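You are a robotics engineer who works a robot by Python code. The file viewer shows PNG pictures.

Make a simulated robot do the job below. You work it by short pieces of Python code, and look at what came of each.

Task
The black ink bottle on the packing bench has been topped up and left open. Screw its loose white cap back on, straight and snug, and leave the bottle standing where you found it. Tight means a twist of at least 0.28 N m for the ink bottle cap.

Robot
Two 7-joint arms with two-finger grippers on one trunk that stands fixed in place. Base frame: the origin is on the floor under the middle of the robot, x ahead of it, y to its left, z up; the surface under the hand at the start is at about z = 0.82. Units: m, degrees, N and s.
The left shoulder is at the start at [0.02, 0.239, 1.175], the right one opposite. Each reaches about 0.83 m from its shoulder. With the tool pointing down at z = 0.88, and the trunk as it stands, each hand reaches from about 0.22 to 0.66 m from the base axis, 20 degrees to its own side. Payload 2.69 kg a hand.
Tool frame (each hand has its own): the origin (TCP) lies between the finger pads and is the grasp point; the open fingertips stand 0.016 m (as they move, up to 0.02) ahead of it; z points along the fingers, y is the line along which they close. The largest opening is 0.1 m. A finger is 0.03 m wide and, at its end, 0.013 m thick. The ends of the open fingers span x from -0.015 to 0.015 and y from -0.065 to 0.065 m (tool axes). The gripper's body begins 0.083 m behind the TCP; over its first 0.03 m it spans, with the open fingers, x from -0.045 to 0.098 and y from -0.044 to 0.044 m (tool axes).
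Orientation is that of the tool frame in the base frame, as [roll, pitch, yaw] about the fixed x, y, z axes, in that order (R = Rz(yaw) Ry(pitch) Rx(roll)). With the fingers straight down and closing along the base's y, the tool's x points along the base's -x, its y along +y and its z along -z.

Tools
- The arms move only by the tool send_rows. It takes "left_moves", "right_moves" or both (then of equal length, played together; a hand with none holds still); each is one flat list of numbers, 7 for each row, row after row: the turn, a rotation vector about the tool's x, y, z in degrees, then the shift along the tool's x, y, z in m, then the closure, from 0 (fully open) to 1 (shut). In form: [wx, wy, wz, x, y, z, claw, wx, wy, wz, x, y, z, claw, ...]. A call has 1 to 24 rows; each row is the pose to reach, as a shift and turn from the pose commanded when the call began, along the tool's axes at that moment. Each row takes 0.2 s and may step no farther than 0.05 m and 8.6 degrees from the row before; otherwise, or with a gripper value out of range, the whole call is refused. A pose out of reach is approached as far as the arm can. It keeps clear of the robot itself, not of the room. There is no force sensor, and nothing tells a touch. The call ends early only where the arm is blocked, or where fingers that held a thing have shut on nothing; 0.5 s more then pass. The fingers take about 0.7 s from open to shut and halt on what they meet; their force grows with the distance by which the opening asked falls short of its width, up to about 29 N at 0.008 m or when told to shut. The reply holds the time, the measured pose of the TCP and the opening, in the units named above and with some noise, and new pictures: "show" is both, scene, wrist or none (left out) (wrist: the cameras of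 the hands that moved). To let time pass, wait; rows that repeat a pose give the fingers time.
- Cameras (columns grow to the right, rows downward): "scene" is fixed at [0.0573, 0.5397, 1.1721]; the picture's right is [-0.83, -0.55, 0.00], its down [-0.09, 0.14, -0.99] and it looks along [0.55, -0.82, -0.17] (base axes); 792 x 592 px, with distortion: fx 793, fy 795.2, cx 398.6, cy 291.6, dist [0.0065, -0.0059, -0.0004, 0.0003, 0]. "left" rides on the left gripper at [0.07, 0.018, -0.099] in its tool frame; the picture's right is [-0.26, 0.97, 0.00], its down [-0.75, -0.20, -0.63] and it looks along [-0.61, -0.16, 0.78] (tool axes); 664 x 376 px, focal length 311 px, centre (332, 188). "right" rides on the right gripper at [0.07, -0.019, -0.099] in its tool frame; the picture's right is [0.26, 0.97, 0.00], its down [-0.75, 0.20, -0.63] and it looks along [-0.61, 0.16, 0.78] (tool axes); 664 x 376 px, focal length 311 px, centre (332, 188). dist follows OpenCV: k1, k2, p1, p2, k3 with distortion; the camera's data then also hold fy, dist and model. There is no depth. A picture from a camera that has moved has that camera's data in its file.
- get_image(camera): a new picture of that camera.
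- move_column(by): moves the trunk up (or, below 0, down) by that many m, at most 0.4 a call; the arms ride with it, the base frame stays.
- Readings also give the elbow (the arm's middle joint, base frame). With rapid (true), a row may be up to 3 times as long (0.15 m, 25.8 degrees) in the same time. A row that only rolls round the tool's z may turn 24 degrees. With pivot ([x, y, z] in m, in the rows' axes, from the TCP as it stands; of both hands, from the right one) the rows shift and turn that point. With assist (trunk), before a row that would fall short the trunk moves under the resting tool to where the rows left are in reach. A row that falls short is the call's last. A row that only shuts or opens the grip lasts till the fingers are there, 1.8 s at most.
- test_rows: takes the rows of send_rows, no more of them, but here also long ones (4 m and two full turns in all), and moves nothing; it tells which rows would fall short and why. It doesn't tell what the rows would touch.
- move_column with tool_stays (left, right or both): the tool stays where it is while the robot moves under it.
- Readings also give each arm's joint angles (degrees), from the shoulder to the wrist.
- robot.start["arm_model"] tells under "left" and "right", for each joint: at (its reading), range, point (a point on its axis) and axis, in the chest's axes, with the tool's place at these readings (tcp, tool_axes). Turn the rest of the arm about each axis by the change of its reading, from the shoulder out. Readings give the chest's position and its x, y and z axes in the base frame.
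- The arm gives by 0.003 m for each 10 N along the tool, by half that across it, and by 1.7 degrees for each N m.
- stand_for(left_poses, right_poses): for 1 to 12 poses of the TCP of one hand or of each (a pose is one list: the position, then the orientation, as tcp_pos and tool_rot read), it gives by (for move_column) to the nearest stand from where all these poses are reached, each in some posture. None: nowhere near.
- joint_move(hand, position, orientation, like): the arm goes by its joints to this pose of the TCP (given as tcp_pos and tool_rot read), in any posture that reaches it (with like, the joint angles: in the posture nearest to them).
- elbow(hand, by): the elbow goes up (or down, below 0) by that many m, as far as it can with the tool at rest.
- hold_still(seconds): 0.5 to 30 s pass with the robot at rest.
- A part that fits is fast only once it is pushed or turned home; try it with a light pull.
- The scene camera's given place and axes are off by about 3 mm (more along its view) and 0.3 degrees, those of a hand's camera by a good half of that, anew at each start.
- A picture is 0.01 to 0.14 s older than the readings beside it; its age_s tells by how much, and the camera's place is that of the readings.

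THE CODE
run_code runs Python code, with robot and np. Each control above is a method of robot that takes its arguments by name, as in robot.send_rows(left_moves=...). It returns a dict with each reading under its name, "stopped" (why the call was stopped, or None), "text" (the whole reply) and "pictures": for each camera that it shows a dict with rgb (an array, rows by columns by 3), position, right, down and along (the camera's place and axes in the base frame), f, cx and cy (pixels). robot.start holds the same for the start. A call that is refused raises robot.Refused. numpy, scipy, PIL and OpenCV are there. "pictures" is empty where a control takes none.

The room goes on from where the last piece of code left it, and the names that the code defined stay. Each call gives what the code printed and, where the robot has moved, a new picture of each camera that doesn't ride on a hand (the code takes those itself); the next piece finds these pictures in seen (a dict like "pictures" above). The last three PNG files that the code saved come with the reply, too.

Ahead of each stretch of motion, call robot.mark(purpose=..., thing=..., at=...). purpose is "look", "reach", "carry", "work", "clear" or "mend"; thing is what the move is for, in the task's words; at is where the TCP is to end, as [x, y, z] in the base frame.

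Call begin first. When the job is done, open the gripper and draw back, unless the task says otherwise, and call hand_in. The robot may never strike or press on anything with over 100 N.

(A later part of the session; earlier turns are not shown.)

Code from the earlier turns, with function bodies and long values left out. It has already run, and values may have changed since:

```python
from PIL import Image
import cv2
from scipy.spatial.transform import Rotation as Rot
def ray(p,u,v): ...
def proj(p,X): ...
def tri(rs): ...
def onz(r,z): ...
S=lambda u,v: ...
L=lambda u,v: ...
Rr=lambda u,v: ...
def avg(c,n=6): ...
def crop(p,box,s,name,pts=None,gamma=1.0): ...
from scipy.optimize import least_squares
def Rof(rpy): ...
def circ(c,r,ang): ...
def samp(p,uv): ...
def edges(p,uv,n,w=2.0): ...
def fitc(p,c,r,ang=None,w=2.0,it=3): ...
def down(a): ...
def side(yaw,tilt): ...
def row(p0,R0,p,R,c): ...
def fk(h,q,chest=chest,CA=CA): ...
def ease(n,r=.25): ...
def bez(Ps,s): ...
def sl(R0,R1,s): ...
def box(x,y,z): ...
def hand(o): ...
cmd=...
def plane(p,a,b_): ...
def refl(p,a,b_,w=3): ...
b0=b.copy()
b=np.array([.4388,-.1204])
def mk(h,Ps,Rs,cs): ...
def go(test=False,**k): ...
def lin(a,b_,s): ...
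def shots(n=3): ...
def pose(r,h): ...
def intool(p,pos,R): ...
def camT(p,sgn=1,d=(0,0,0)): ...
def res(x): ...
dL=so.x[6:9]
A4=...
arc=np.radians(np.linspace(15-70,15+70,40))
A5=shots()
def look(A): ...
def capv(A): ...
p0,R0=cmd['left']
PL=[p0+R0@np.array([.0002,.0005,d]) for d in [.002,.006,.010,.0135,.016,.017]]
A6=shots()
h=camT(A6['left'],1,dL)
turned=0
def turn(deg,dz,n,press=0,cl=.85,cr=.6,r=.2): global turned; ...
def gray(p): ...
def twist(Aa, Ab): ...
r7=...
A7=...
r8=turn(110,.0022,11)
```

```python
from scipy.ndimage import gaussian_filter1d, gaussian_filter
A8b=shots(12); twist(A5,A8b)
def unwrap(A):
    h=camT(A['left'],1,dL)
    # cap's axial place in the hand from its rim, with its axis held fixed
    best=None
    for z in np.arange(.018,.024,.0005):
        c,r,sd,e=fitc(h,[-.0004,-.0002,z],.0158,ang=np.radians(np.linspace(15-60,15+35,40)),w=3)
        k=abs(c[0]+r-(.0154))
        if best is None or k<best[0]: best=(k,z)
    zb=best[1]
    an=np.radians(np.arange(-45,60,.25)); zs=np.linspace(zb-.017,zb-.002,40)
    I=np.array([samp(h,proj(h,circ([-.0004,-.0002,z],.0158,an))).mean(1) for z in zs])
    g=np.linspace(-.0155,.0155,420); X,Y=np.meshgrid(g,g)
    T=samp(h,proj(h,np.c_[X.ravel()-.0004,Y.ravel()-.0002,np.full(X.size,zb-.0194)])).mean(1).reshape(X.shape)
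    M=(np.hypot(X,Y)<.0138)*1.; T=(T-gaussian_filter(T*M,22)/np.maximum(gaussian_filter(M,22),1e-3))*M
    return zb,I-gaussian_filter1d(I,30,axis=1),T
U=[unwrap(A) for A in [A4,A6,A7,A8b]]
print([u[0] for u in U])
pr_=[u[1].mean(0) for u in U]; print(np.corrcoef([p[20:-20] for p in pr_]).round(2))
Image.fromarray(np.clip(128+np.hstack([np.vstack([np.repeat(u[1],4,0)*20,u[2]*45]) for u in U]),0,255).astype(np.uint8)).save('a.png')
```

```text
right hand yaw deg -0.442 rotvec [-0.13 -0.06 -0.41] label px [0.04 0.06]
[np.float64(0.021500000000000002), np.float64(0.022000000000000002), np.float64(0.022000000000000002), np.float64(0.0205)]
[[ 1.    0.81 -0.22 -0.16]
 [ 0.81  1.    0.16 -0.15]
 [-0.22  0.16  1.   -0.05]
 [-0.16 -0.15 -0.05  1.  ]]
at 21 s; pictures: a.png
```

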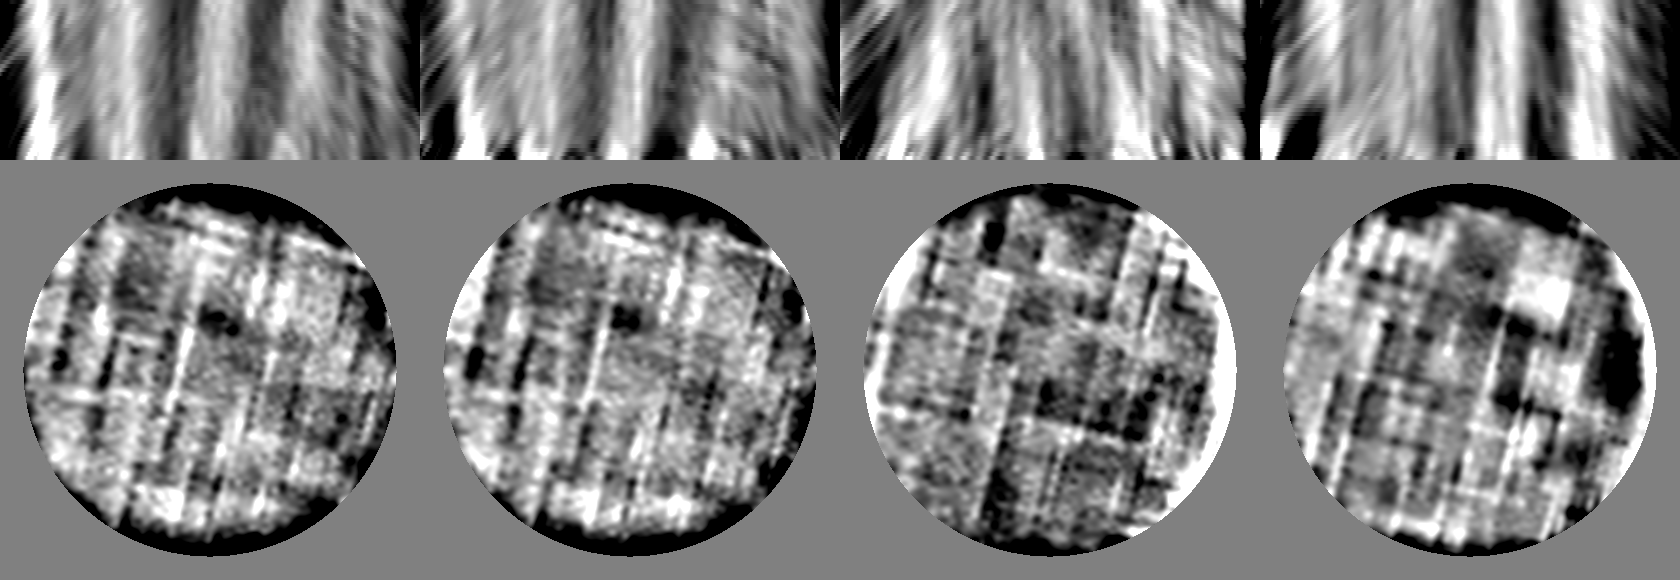

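```python
for d in [10,14,18,25]: print(d,robot.test_rows(left_moves=[0,0,d,0,0,0,1])['text'][:150])
d=14 if robot.test_rows(left_moves=[0,0,14,0,0,0,1])['text'].startswith('every') else 10
robot.mark(purpose='work',thing='white cap',at=[float(v) for v in cmd['left'][0]])
r9=turn(d,0,3,cl=1.0)
if r9:
    A9=shots(); look(A9); print(capv(A9)); twist(A5,A9)
```

```text
10 every row is in reach
14 every row is in reach
18 every row is in reach
25 left hand would fall short: row 1 (row 1: joint 7 at its end (1 is at the shoulder); short by 0.002 m and 7.0 degrees; another posture of the arm reac
None
clock: 22.4
left_tcp_pos: [0.4396, -0.1182, 0.9553]
left_tool_rot: [-179.8, 0.1, -63.8]
left_opening: 0.0308
left_joint angles: [97.1, -8.3, 79.4, 71.8, -80.6, -81.3, -165.0]
left_elbow: [0.3326, 0.1667, 1.2077]
right_tcp_pos: [0.4361, -0.1203, 0.8798]
right_tool_rot: [-179.7, 60.1, -155.6]
right_opening: 0.0547
right_joint angles: [113.8, -4.8, 7.0, 132.2, -12.5, 77.8, -10.1]
right_elbow: [0.3255, -0.2068, 1.2802]
left joints allow a turn about the tool's z of: [0.0, -350.0]
right joints allow a turn about the tool's z of: [320.0, -30.0]
cmd [ 0.441  -0.1187  0.956 ] [180.   0. -64.] 344
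(np.float64(377.8), np.float64(406.0))
right hand yaw deg -0.689 rotvec [-0.11 -0.16 -0.62] label px [0.07 0.06]
at 22 s; pictures: scene, a.png
```

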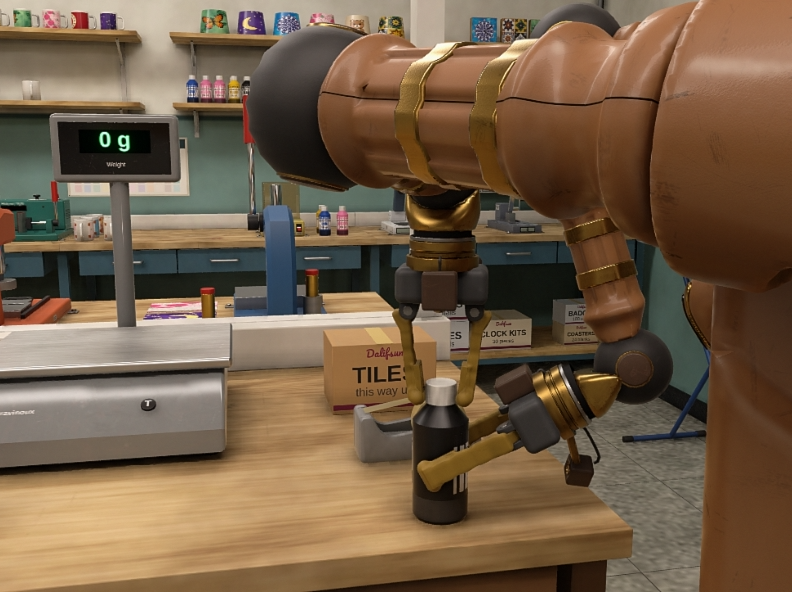

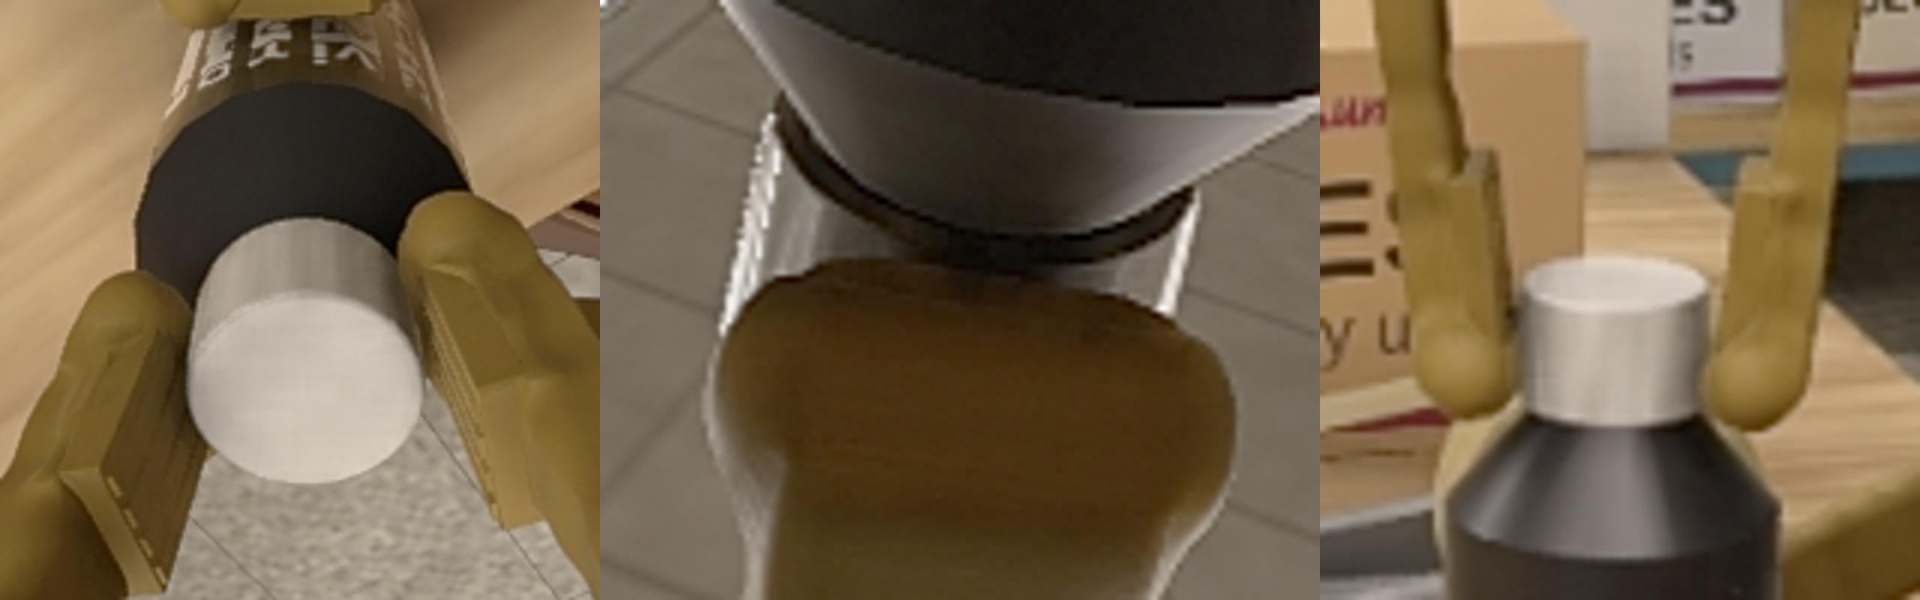

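```python
A9b=shots(10)
def worldcam(A,pos,az):
    h=camT(A['left'],1,dL); R=down(az); q=dict(h); q['position']=np.array(pos)+R@h['position']
    for k in ['right','down','along']: q[k]=R@h[k]
    return q
def lag(Aa,pa,aza,Ab,pb,azb):
    qa,qb=worldcam(Aa,pa,aza),worldcam(Ab,pb,azb)
    src=np.array([[50,150],[600,150],[600,350],[50,350]],np.float32)
    out=[]
    for z in [0,.818]:
        X=np.array([onz(ray(qa,*u),z) for u in src]); H=cv2.getPerspectiveTransform(src,proj(qb,X).astype(np.float32))
        ga=gray(qa); gb=cv2.warpPerspective(gray(qb),H,(664,376),flags=cv2.INTER_CUBIC|cv2.WARP_INVERSE_MAP)
        def msk(q):
            hsv=cv2.cvtColor(q['rgb'].astype(np.uint8),cv2.COLOR_RGB2HSV)
            m=((hsv[...,1]<60)&(hsv[...,2]>70)&(hsv[...,2]<185)) if z==0 else ((hsv[...,1]>80)&(hsv[...,1]<160)&(hsv[...,2]>120))
            m=cv2.morphologyEx(m.astype(np.uint8)*255,cv2.MORPH_CLOSE,np.ones((5,5))); m[:210,270:400]=0
            return cv2.erode(m,np.ones((19,19)),borderValue=0)
        m=msk(qa)&cv2.warpPerspective(msk(qb),H,(664,376),flags=cv2.INTER_NEAREST|cv2.WARP_INVERSE_MAP)
        hp=lambda g: np.clip(128+4*(g-gaussian_filter(g.astype(float),5)),0,255).astype(np.uint8)
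        ga,gb=hp(ga),hp(gb)
        a=cv2.goodFeaturesToTrack(ga,120,.01,7,mask=m)
        if a is None: continue
        b_,ok,err=cv2.calcOpticalFlowPyrLK(ga,gb,a,None,winSize=(17,17),maxLevel=2)
        ok=(ok[:,0]>0)&(np.linalg.norm((b_-a)[:,0],axis=1)<8)
        ub=cv2.perspectiveTransform(b_[ok],H)[:,0]; X=np.array([onz(ray(qa,*u),z) for u in a[ok,0]]); out.append((X,ub))
    X=np.vstack([o[0] for o in out]); ub=np.vstack([o[1] for o in out])
    f=lambda x: np.r_[(proj(qb,pb+Rot.from_rotvec(np.radians(x[:3])).inv().apply(X-pb-x[3:]/1000))-ub).ravel(),x[3:]*.2]
    s_=least_squares(f,np.zeros(6),loss='cauchy',f_scale=.3)
    print([len(o[0]) for o in out],s_.x.round(2),np.median(abs(s_.fun)).round(2))
pz=lambda z: np.array([.44,-.1184,z])
lag(A5,pz(.9775),280,A6,pz(.9605),280)
lag(A6,pz(.9605),280,A8b,pz(.9555),310)
lag(A6,pz(.9605),280,A9b,pz(.9555),296)
lag(A8b,pz(.9555),310,A9b,pz(.9555),296)
for nm,A in [('0',A6),('220',A7),('330',A8b),('344',A9b)]:
    v=np.arange(398,410,.02); I=np.mean([samp(A['scene'],np.c_[np.full_like(v,u),v])[:,2] for u in [430.5,431.5,432.5,433.5,434.5]],0)
    half=(I[:40].mean()+I[-40:].mean())/2; vb=v[np.argmax(I<half)]
    v=np.arange(290,330,.02); I=np.mean([samp(A['right'],np.c_[np.full_like(v,u),v]).mean(1) for u in [340.5,342.5,344.5,346.5]],0)
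    g=np.gradient(I); g[v<316]=0
    print(nm,round(vb,2),round(v[g.argmax()],2))
ims=[]
for A in [A6,A7,A8b,A9b]:
    crop(A['right'],(250,280,365,345),8,'/tmp/t.jpg',gamma=.6); ims.append(np.array(Image.open('/tmp/t.jpg')))
Image.fromarray(np.vstack([np.hstack(ims[:2]),np.hstack(ims[2:])])).save('a.png')
crop(A9b['left'],(0,0,664,376),2,'b.png')
```

```text
[120, 106] [-0.04 -0.07  0.03 -0.48  0.21 -0.15] 0.04
[93, 66] [ 0.09  0.14  0.05  0.28 -0.36  0.7 ] 0.08
[106, 82] [ 0.37  0.08  0.14  0.06 -0.06  0.45] 0.05
[100, 112] [ 0.28 -0.09  0.09 -0.23  0.44 -0.43] 0.05
0 401.5 329.64
220 404.62 324.1
330 405.2 329.88
344 405.08 329.3
at 22 s; pictures: a.png, b.png
```

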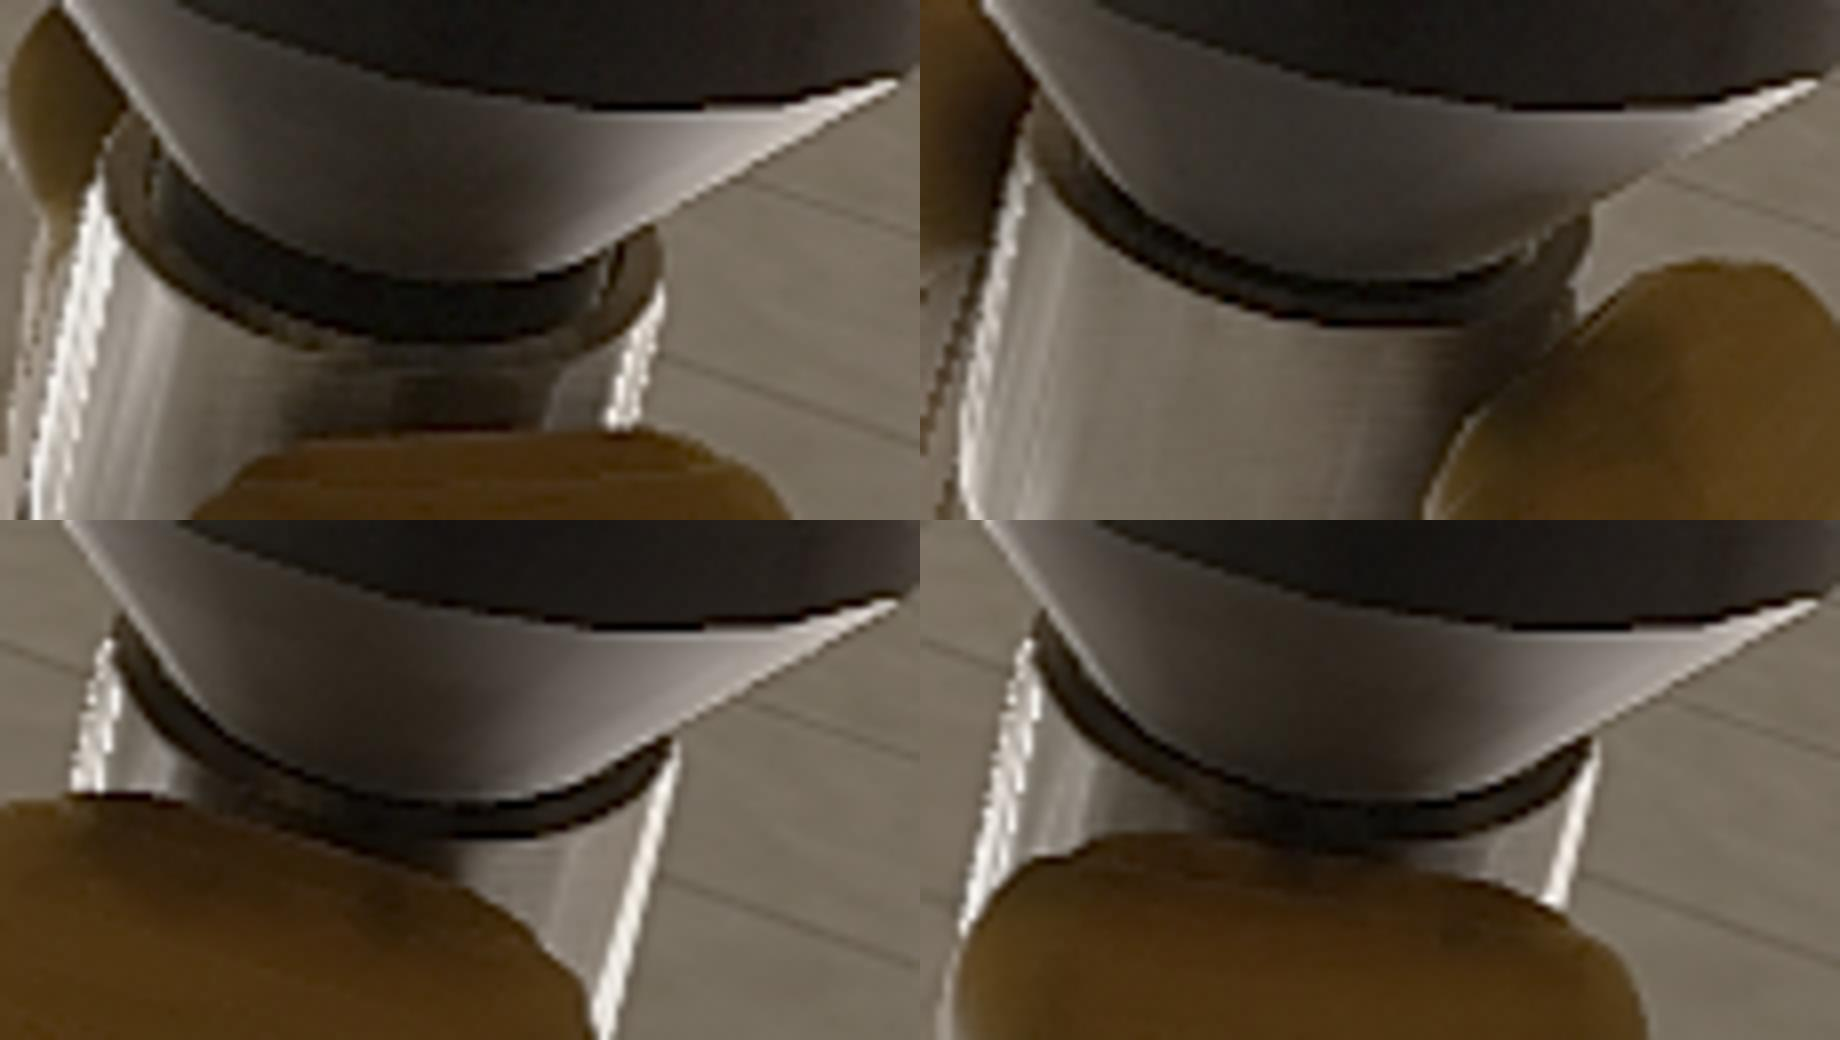

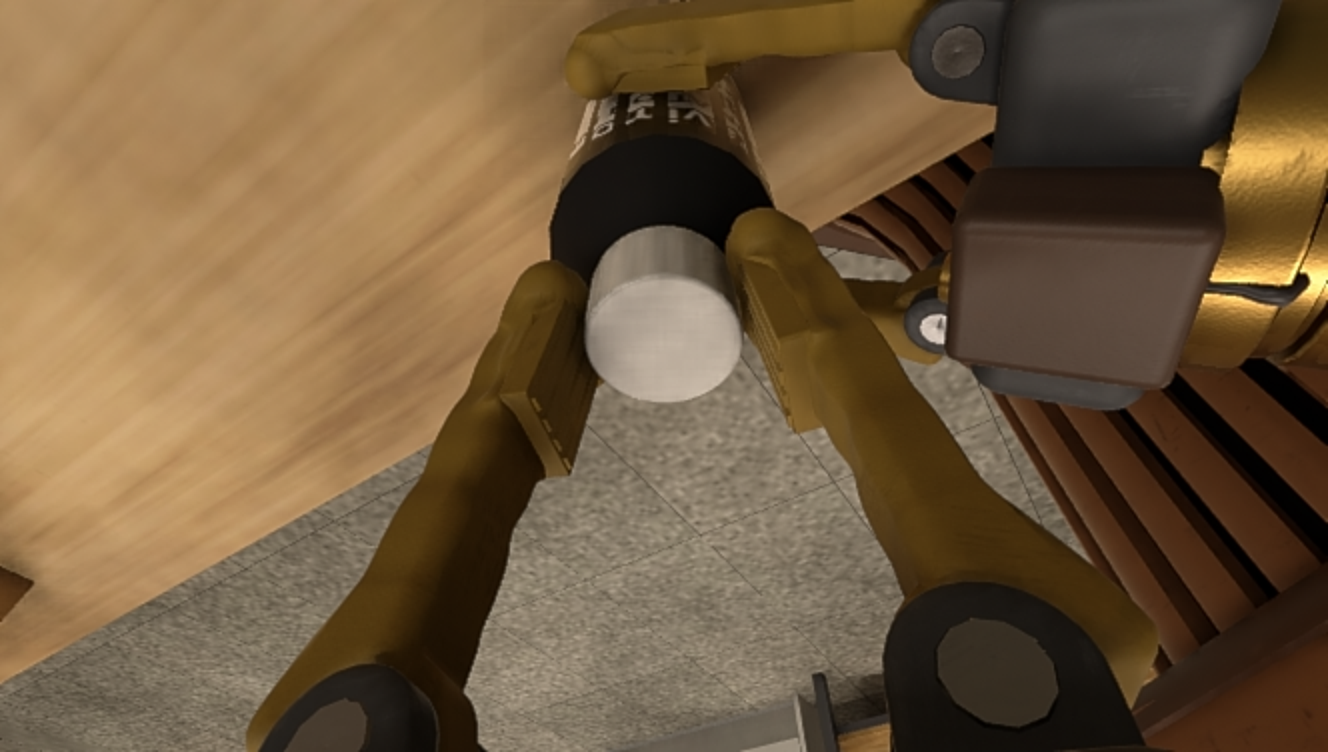

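```python
robot.mark(purpose='work',thing='white cap',at=[float(v) for v in cmd['left'][0]])
rl=[0,0,0,0,0,0,.58]
for a in [-8,-24,-42,-55,-60]: rl+=[0,0,a,0,0,0,.58]
t=robot.test_rows(left_moves=rl)['text']; print(t)
r10=robot.send_rows(left_moves=rl); print(r10['stopped'],r10['text'])
cmd['left'][1]=cmd['left'][1]@Rot.from_euler('z',-60,degrees=True).as_matrix()
A10=shots(); look(A10); twist(A5,A10)
```

```text
every row is in reach
None clock: 24.3
left_tcp_pos: [0.4396, -0.1181, 0.9552]
left_tool_rot: [-180.0, 0.2, -4.3]
left_opening: 0.0423
left_joint angles: [98.4, -8.4, 77.5, 71.9, -78.4, -79.6, -105.9]
left_elbow: [0.3301, 0.1634, 1.2156]
right_tcp_pos: [0.4361, -0.1201, 0.8798]
right_tool_rot: [-179.7, 60.1, -154.8]
right_opening: 0.0547
right_joint angles: [113.7, -4.8, 6.7, 132.1, -13.4, 77.6, -10.1]
right_elbow: [0.3244, -0.207, 1.2812]
left joints allow a turn about the tool's z of: [60.0, -290.0]
trunk travel left (down, up): [-0.402, 0.288]
chest position: [0.019, 0.0005, 1.175]
chest axes: [[0.9999, 0.0, -0.0172], [0.0, 1.0, 0.0], [0.0172, 0.0, 0.9999]]
right hand yaw deg 0.008 rotvec [-0.03  0.02  0.01] label px [0.01 0.05]
at 24 s; pictures: scene, a.png
```

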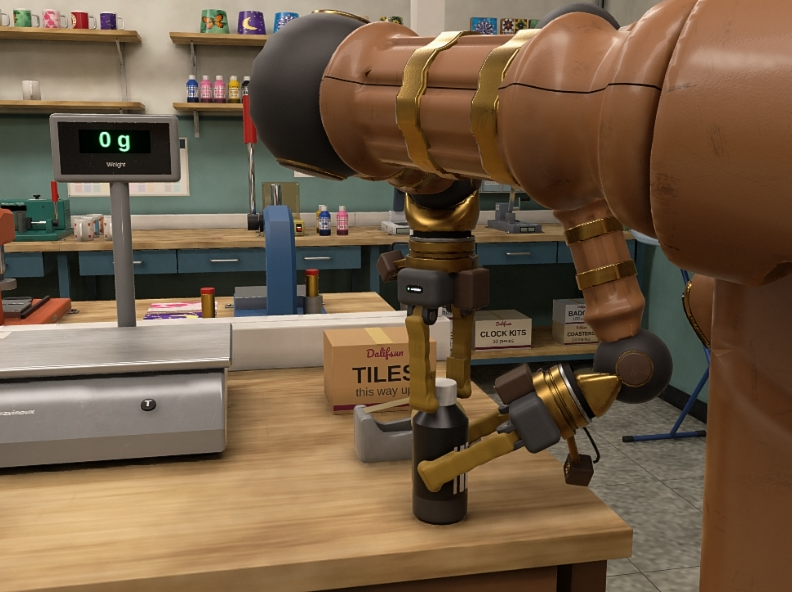

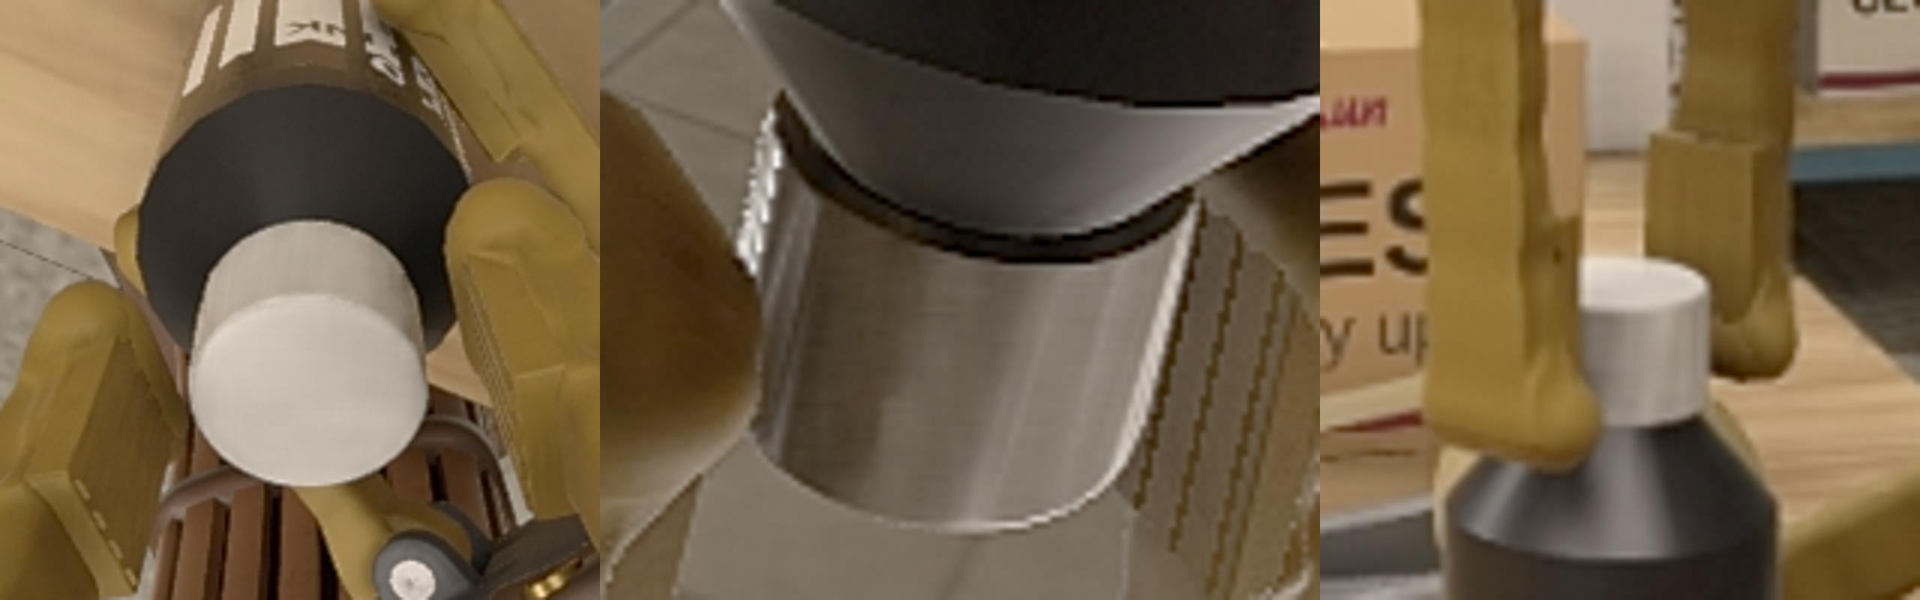

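```python
robot.mark(purpose='work',thing='white cap',at=[float(v) for v in cmd['left'][0]])
rl=[0,0,0,0,0,0,1.0]
for k in ease(8,.25): rl+=[0,0,float(60*k),0,0,0,1.0]
r11=robot.send_rows(left_moves=rl); print(r11['stopped'],r11['text'])
cmd['left'][1]=cmd['left'][1]@Rot.from_euler('z',60,degrees=True).as_matrix()
A11=shots(8); look(A11); twist(A5,A11); print(capv(A9b),capv(A11))
lag(A6,pz(.9605),280,A11,pz(.9555),296)
```

```text
None clock: 27.0
left_tcp_pos: [0.4403, -0.119, 0.9543]
left_tool_rot: [-180.0, 0.3, -63.4]
left_opening: 0.0309
left_joint angles: [97.0, -8.3, 79.3, 71.5, -80.5, -81.3, -164.7]
left_elbow: [0.3337, 0.1626, 1.2091]
right_tcp_pos: [0.4361, -0.1201, 0.8798]
right_tool_rot: [-179.7, 60.0, -155.8]
right_opening: 0.0547
right_joint angles: [113.9, -4.9, 7.1, 132.2, -12.3, 77.6, -10.1]
right_elbow: [0.3222, -0.2076, 1.2785]
left joints allow a turn about the tool's z of: [0.0, -350.0]
trunk travel left (down, up): [-0.402, 0.288]
chest position: [0.019, -0.0001, 1.1749]
chest axes: [[0.9999, 0.0, -0.017], [0.0, 1.0, -0.0001], [0.017, 0.0001, 0.9999]]
right hand yaw deg -0.763 rotvec [-0.14 -0.1  -0.7 ] label px [0.08 0.08]
(np.float64(377.8), np.float64(406.0)) (np.float64(377.9), np.float64(406.0))
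[97, 80] [ 0.39  0.1   0.66  0.22 -0.24 -0.06] 0.06
at 27 s; pictures: scene, a.png
```

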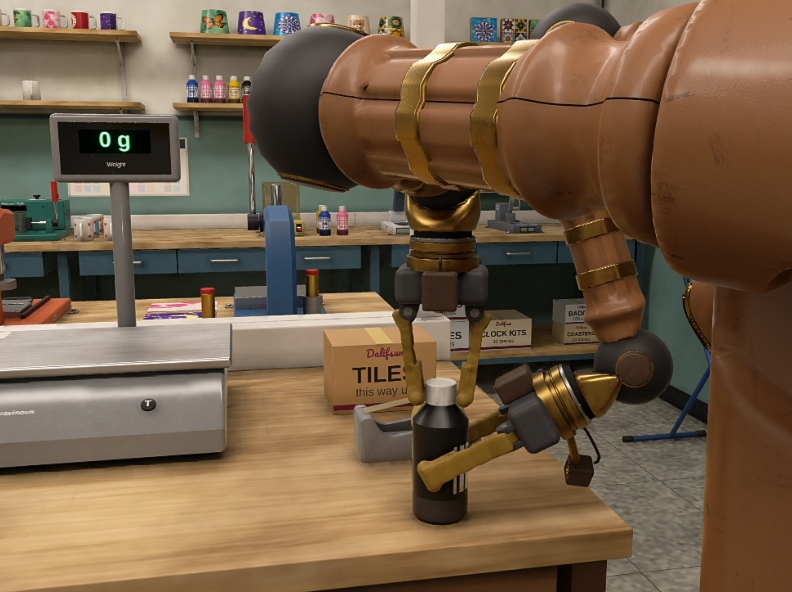

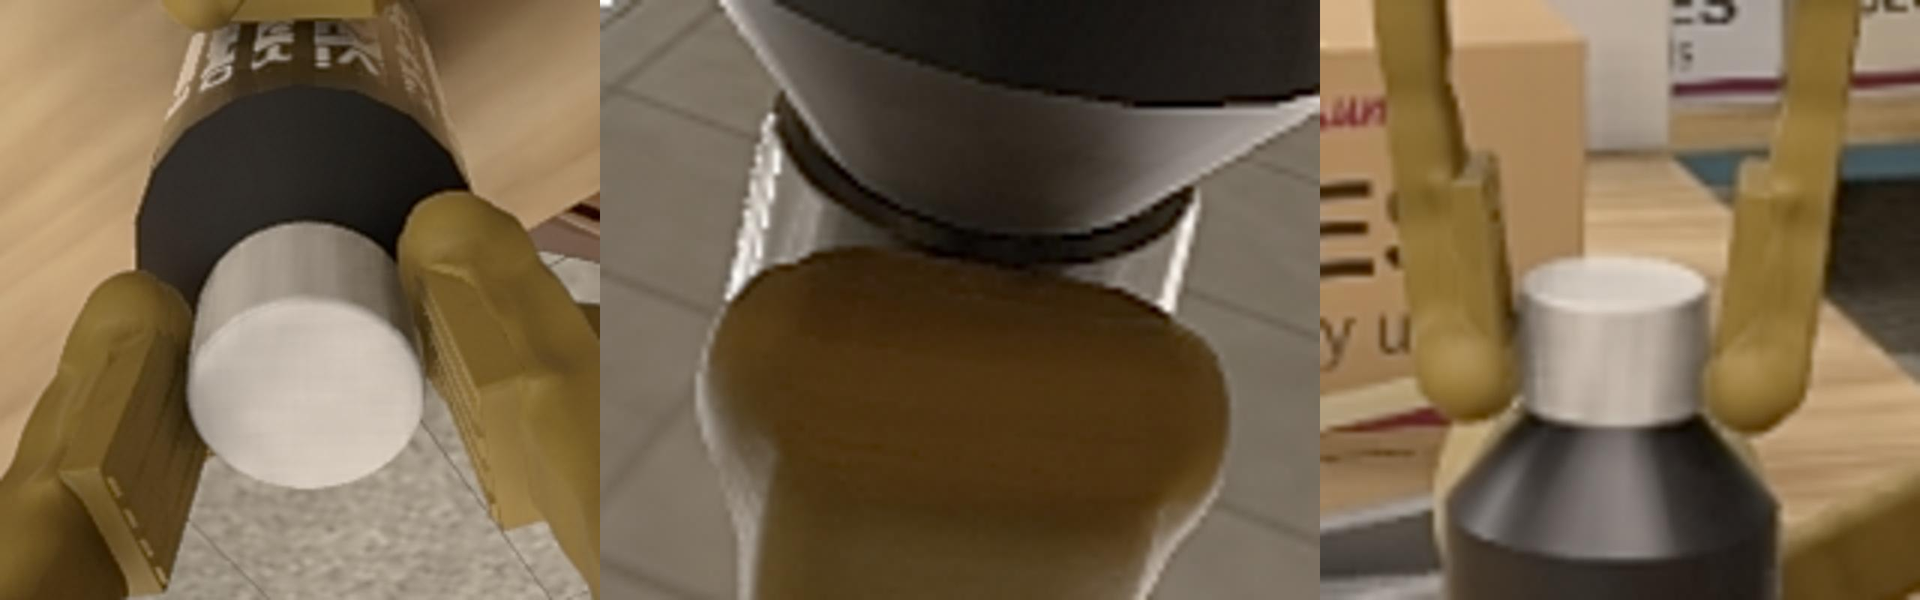

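```python
p0,R0=cmd['left']; endL=np.array([.45,.04,1.08]); s=ease(10,.35)
PL=np.vstack([p0,bez([p0,p0+[0,0,.08],p0+[0,.01,.12],endL],s)])
RLs=np.concatenate([[R0]*3,sl(R0,down(330),ease(8,.3))])
cs=[.55,.55,.55,.55,.45,.3,.15,0,0,0,0]
robot.mark(purpose='clear',thing='white cap',at=[float(v) for v in endL])
r12=go(left=(PL,RLs,cs))
if r12 and not r12['stopped']:
    p0,R0=cmd['right']; d=np.r_[(b0-b)*.54,0]
    PR=[p0+d*k+[0,0,z] for k,z in zip([0,.08,.3,.6,.87,1,1,1],[.002,.005,.007,.007,.0055,.003,.001,0])]
    robot.mark(purpose='mend',thing='black ink bottle',at=[float(v) for v in PR[-1]])
    r13=go(right=(PR,R0,.6))
    A13=shots(); twist(A5,A13); crop(A13['scene'],(340,360,520,540),6,'a.png',gamma=.7)
```

```text
None
clock: 30.3
left_tcp_pos: [0.4489, 0.0418, 1.0804]
left_tool_rot: [180.0, -0.3, -30.2]
left_opening: 0.0999
left_joint angles: [110.4, 19.5, 84.5, 94.0, -71.9, -89.7, -136.8]
left_elbow: [0.3168, 0.3192, 1.2818]
right_tcp_pos: [0.436, -0.12, 0.8798]
right_tool_rot: [-179.7, 60.0, -154.8]
right_opening: 0.0547
right_joint angles: [113.8, -4.8, 6.6, 132.1, -13.4, 77.6, -10.1]
right_elbow: [0.3259, -0.207, 1.2757]
left joints allow a turn about the tool's z of: [30.0, -360.0]
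None
clock: 32.1
left_tcp_pos: [0.449, 0.0416, 1.0804]
left_tool_rot: [179.9, -0.1, -30.0]
left_opening: 0.0999
left_joint angles: [110.4, 19.4, 84.4, 93.8, -71.8, -89.8, -136.4]
left_elbow: [0.3176, 0.3171, 1.2803]
right_tcp_pos: [0.4606, -0.106, 0.8799]
right_tool_rot: [-179.7, 60.0, -154.8]
right_opening: 0.0547
right_joint angles: [114.8, -5.9, 8.2, 127.5, -11.9, 72.2, -9.2]
right_elbow: [0.3229, -0.2007, 1.284]
right joints allow a turn about the tool's z of: [320.0, -30.0]
right hand yaw deg -0.193 rotvec [-0.06  0.15 -0.16] label px [0.02 0.09]
at 32 s; pictures: scene, a.png
```

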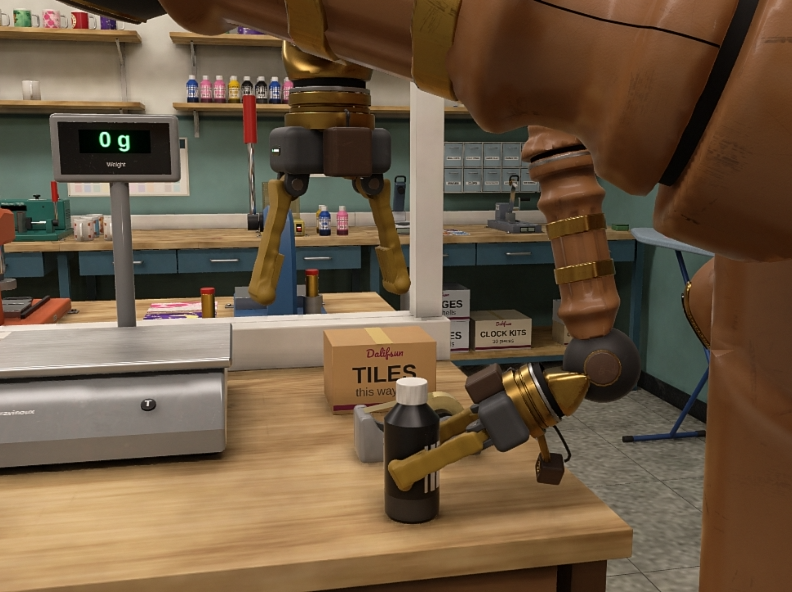

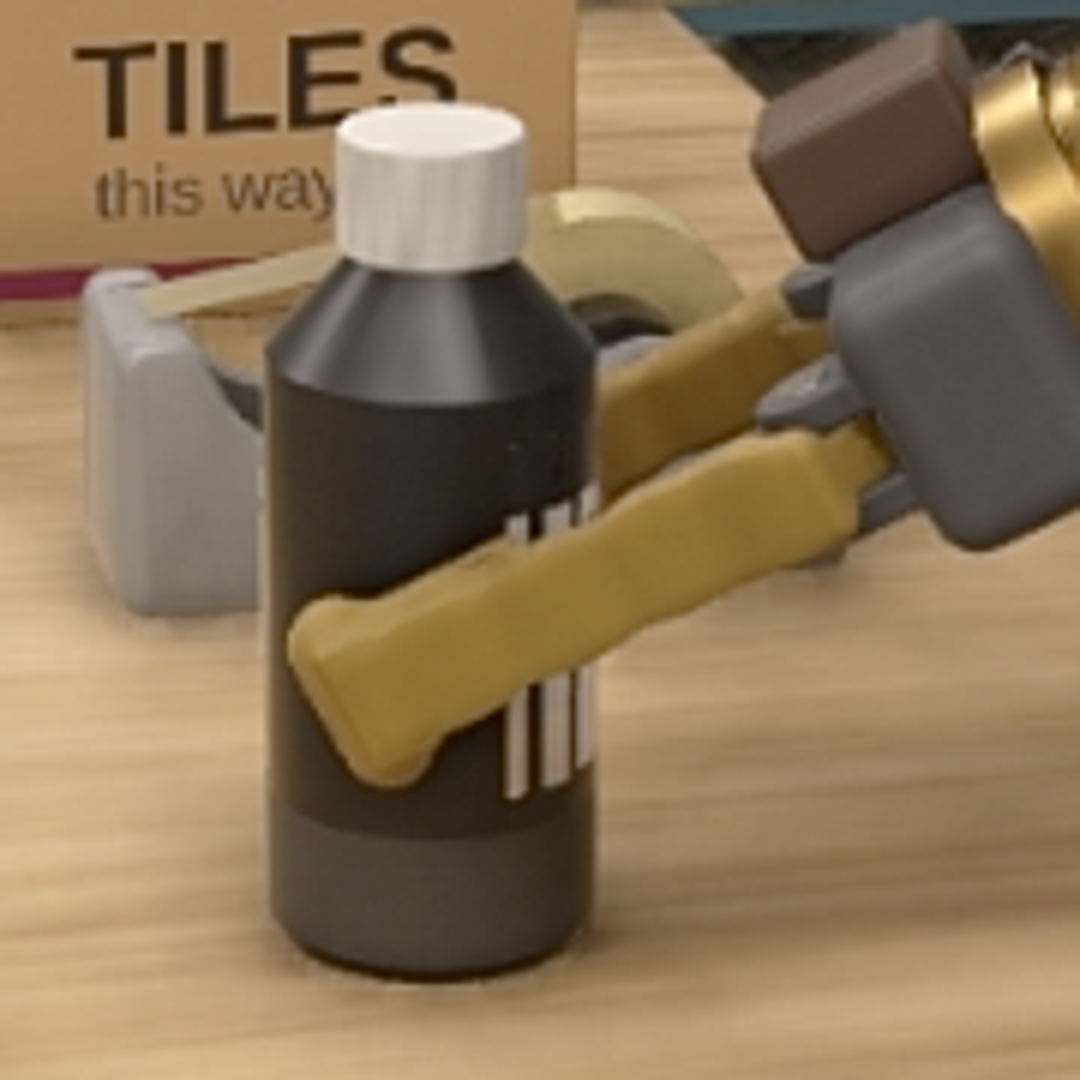

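```python
p0,R0=cmd['right']; s=ease(8,.35); hd=np.array([np.cos(np.radians(25)),np.sin(np.radians(25)),0])
endR=p0-.105*hd+[0,0,.05]
PR=np.vstack([p0,lin(p0,endR,s)]); RRs=np.concatenate([[R0],sl(R0,side(25,55),s)])
robot.mark(purpose='clear',thing='black ink bottle',at=[float(v) for v in endR])
r14=go(right=(PR,RRs,[.15]+[0]*8))
if r14:
    A14=shots(); crop(A14['scene'],(320,350,560,540),5,'a.png',gamma=.7); crop(A14['right'],(0,0,664,376),2,'b.png',gamma=.7)
    c=fitc(A14['scene'],onz(ray(A14['scene'],412,381.5),.953),.0155)[0]; print(c,np.linalg.norm(c[:2]-[.4911,-.0944]),np.linalg.norm(c[:2]-[.445,-.1196]))
```

```text
None
clock: 35.5
left_tcp_pos: [0.449, 0.0416, 1.0803]
left_tool_rot: [179.9, -0.1, -30.0]
left_opening: 0.0999
left_joint angles: [110.4, 19.4, 84.4, 93.8, -71.8, -89.8, -136.4]
left_elbow: [0.3176, 0.3171, 1.2803]
right_tcp_pos: [0.3697, -0.1511, 0.9292]
right_tool_rot: [-179.6, 35.8, -155.0]
right_opening: 0.0995
right_joint angles: [139.3, -5.0, 8.0, 146.3, -10.9, 43.5, -5.9]
right_elbow: [0.2491, -0.2059, 1.3982]
right joints allow a turn about the tool's z of: [280.0, -30.0]
[ 0.47061133 -0.10470147  0.953     ] 0.02293263704672591 0.029629486701486397
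at 36 s; pictures: scene, a.png, b.png
```

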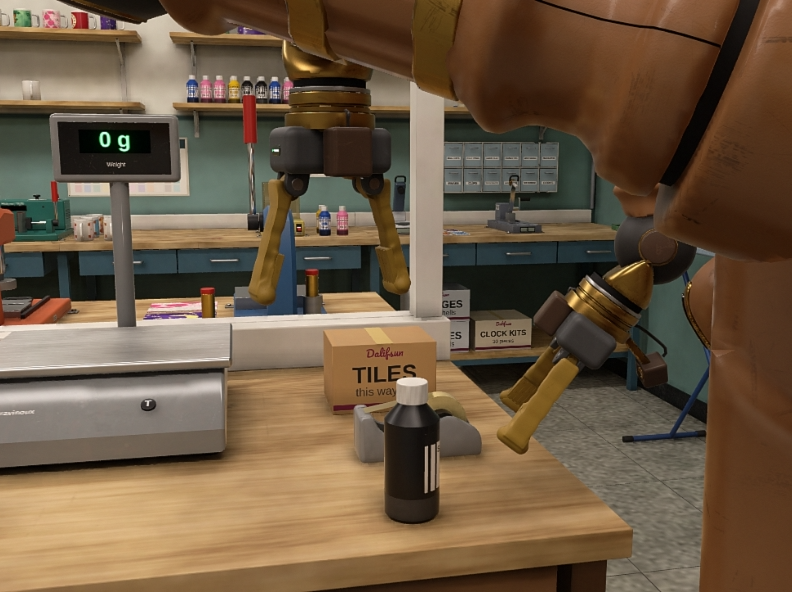

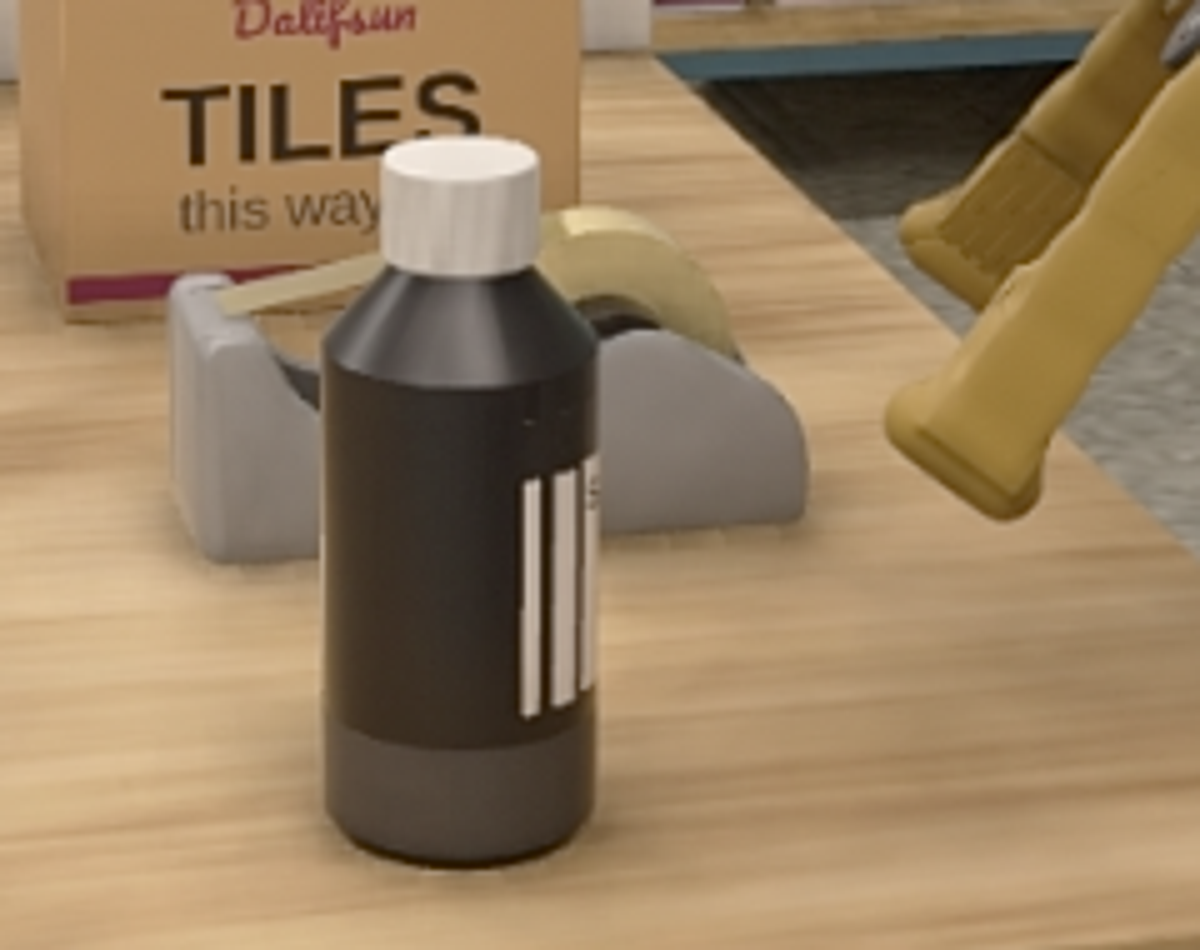

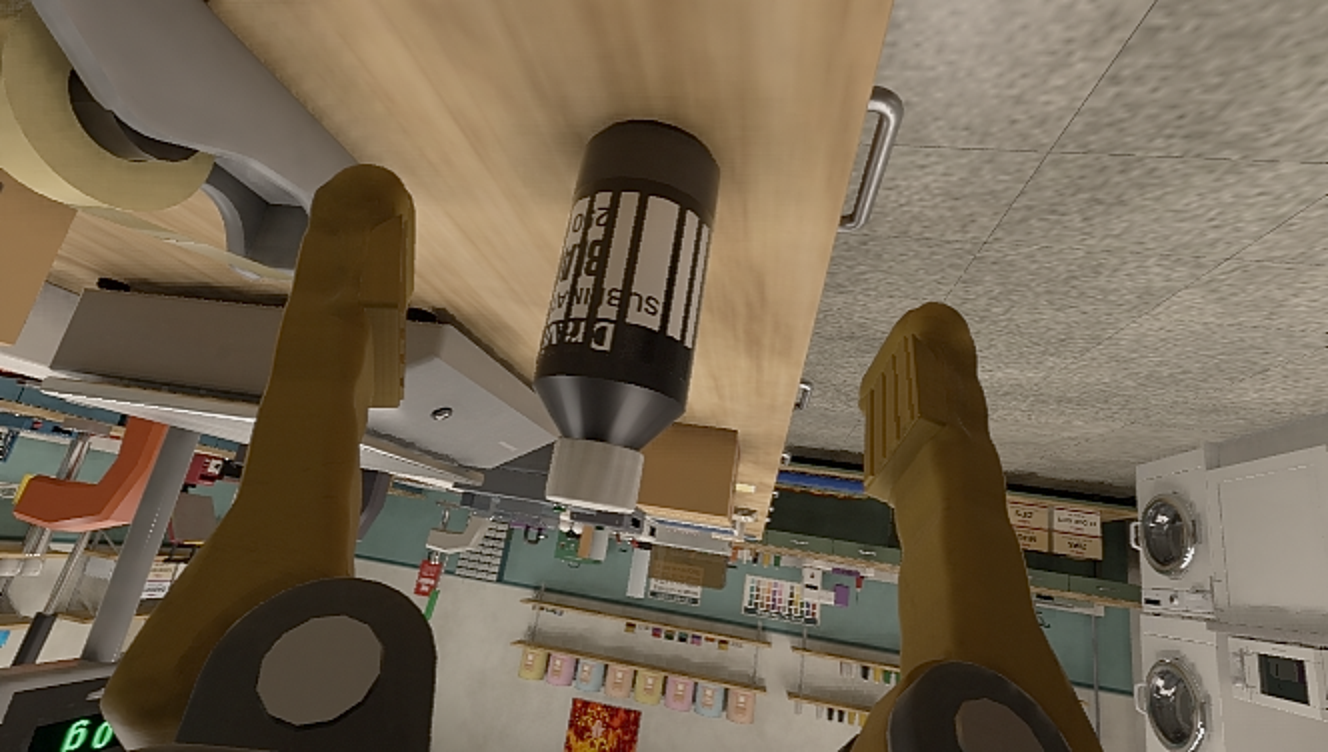

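Request:
hand_in()

```text
Handed in.
```

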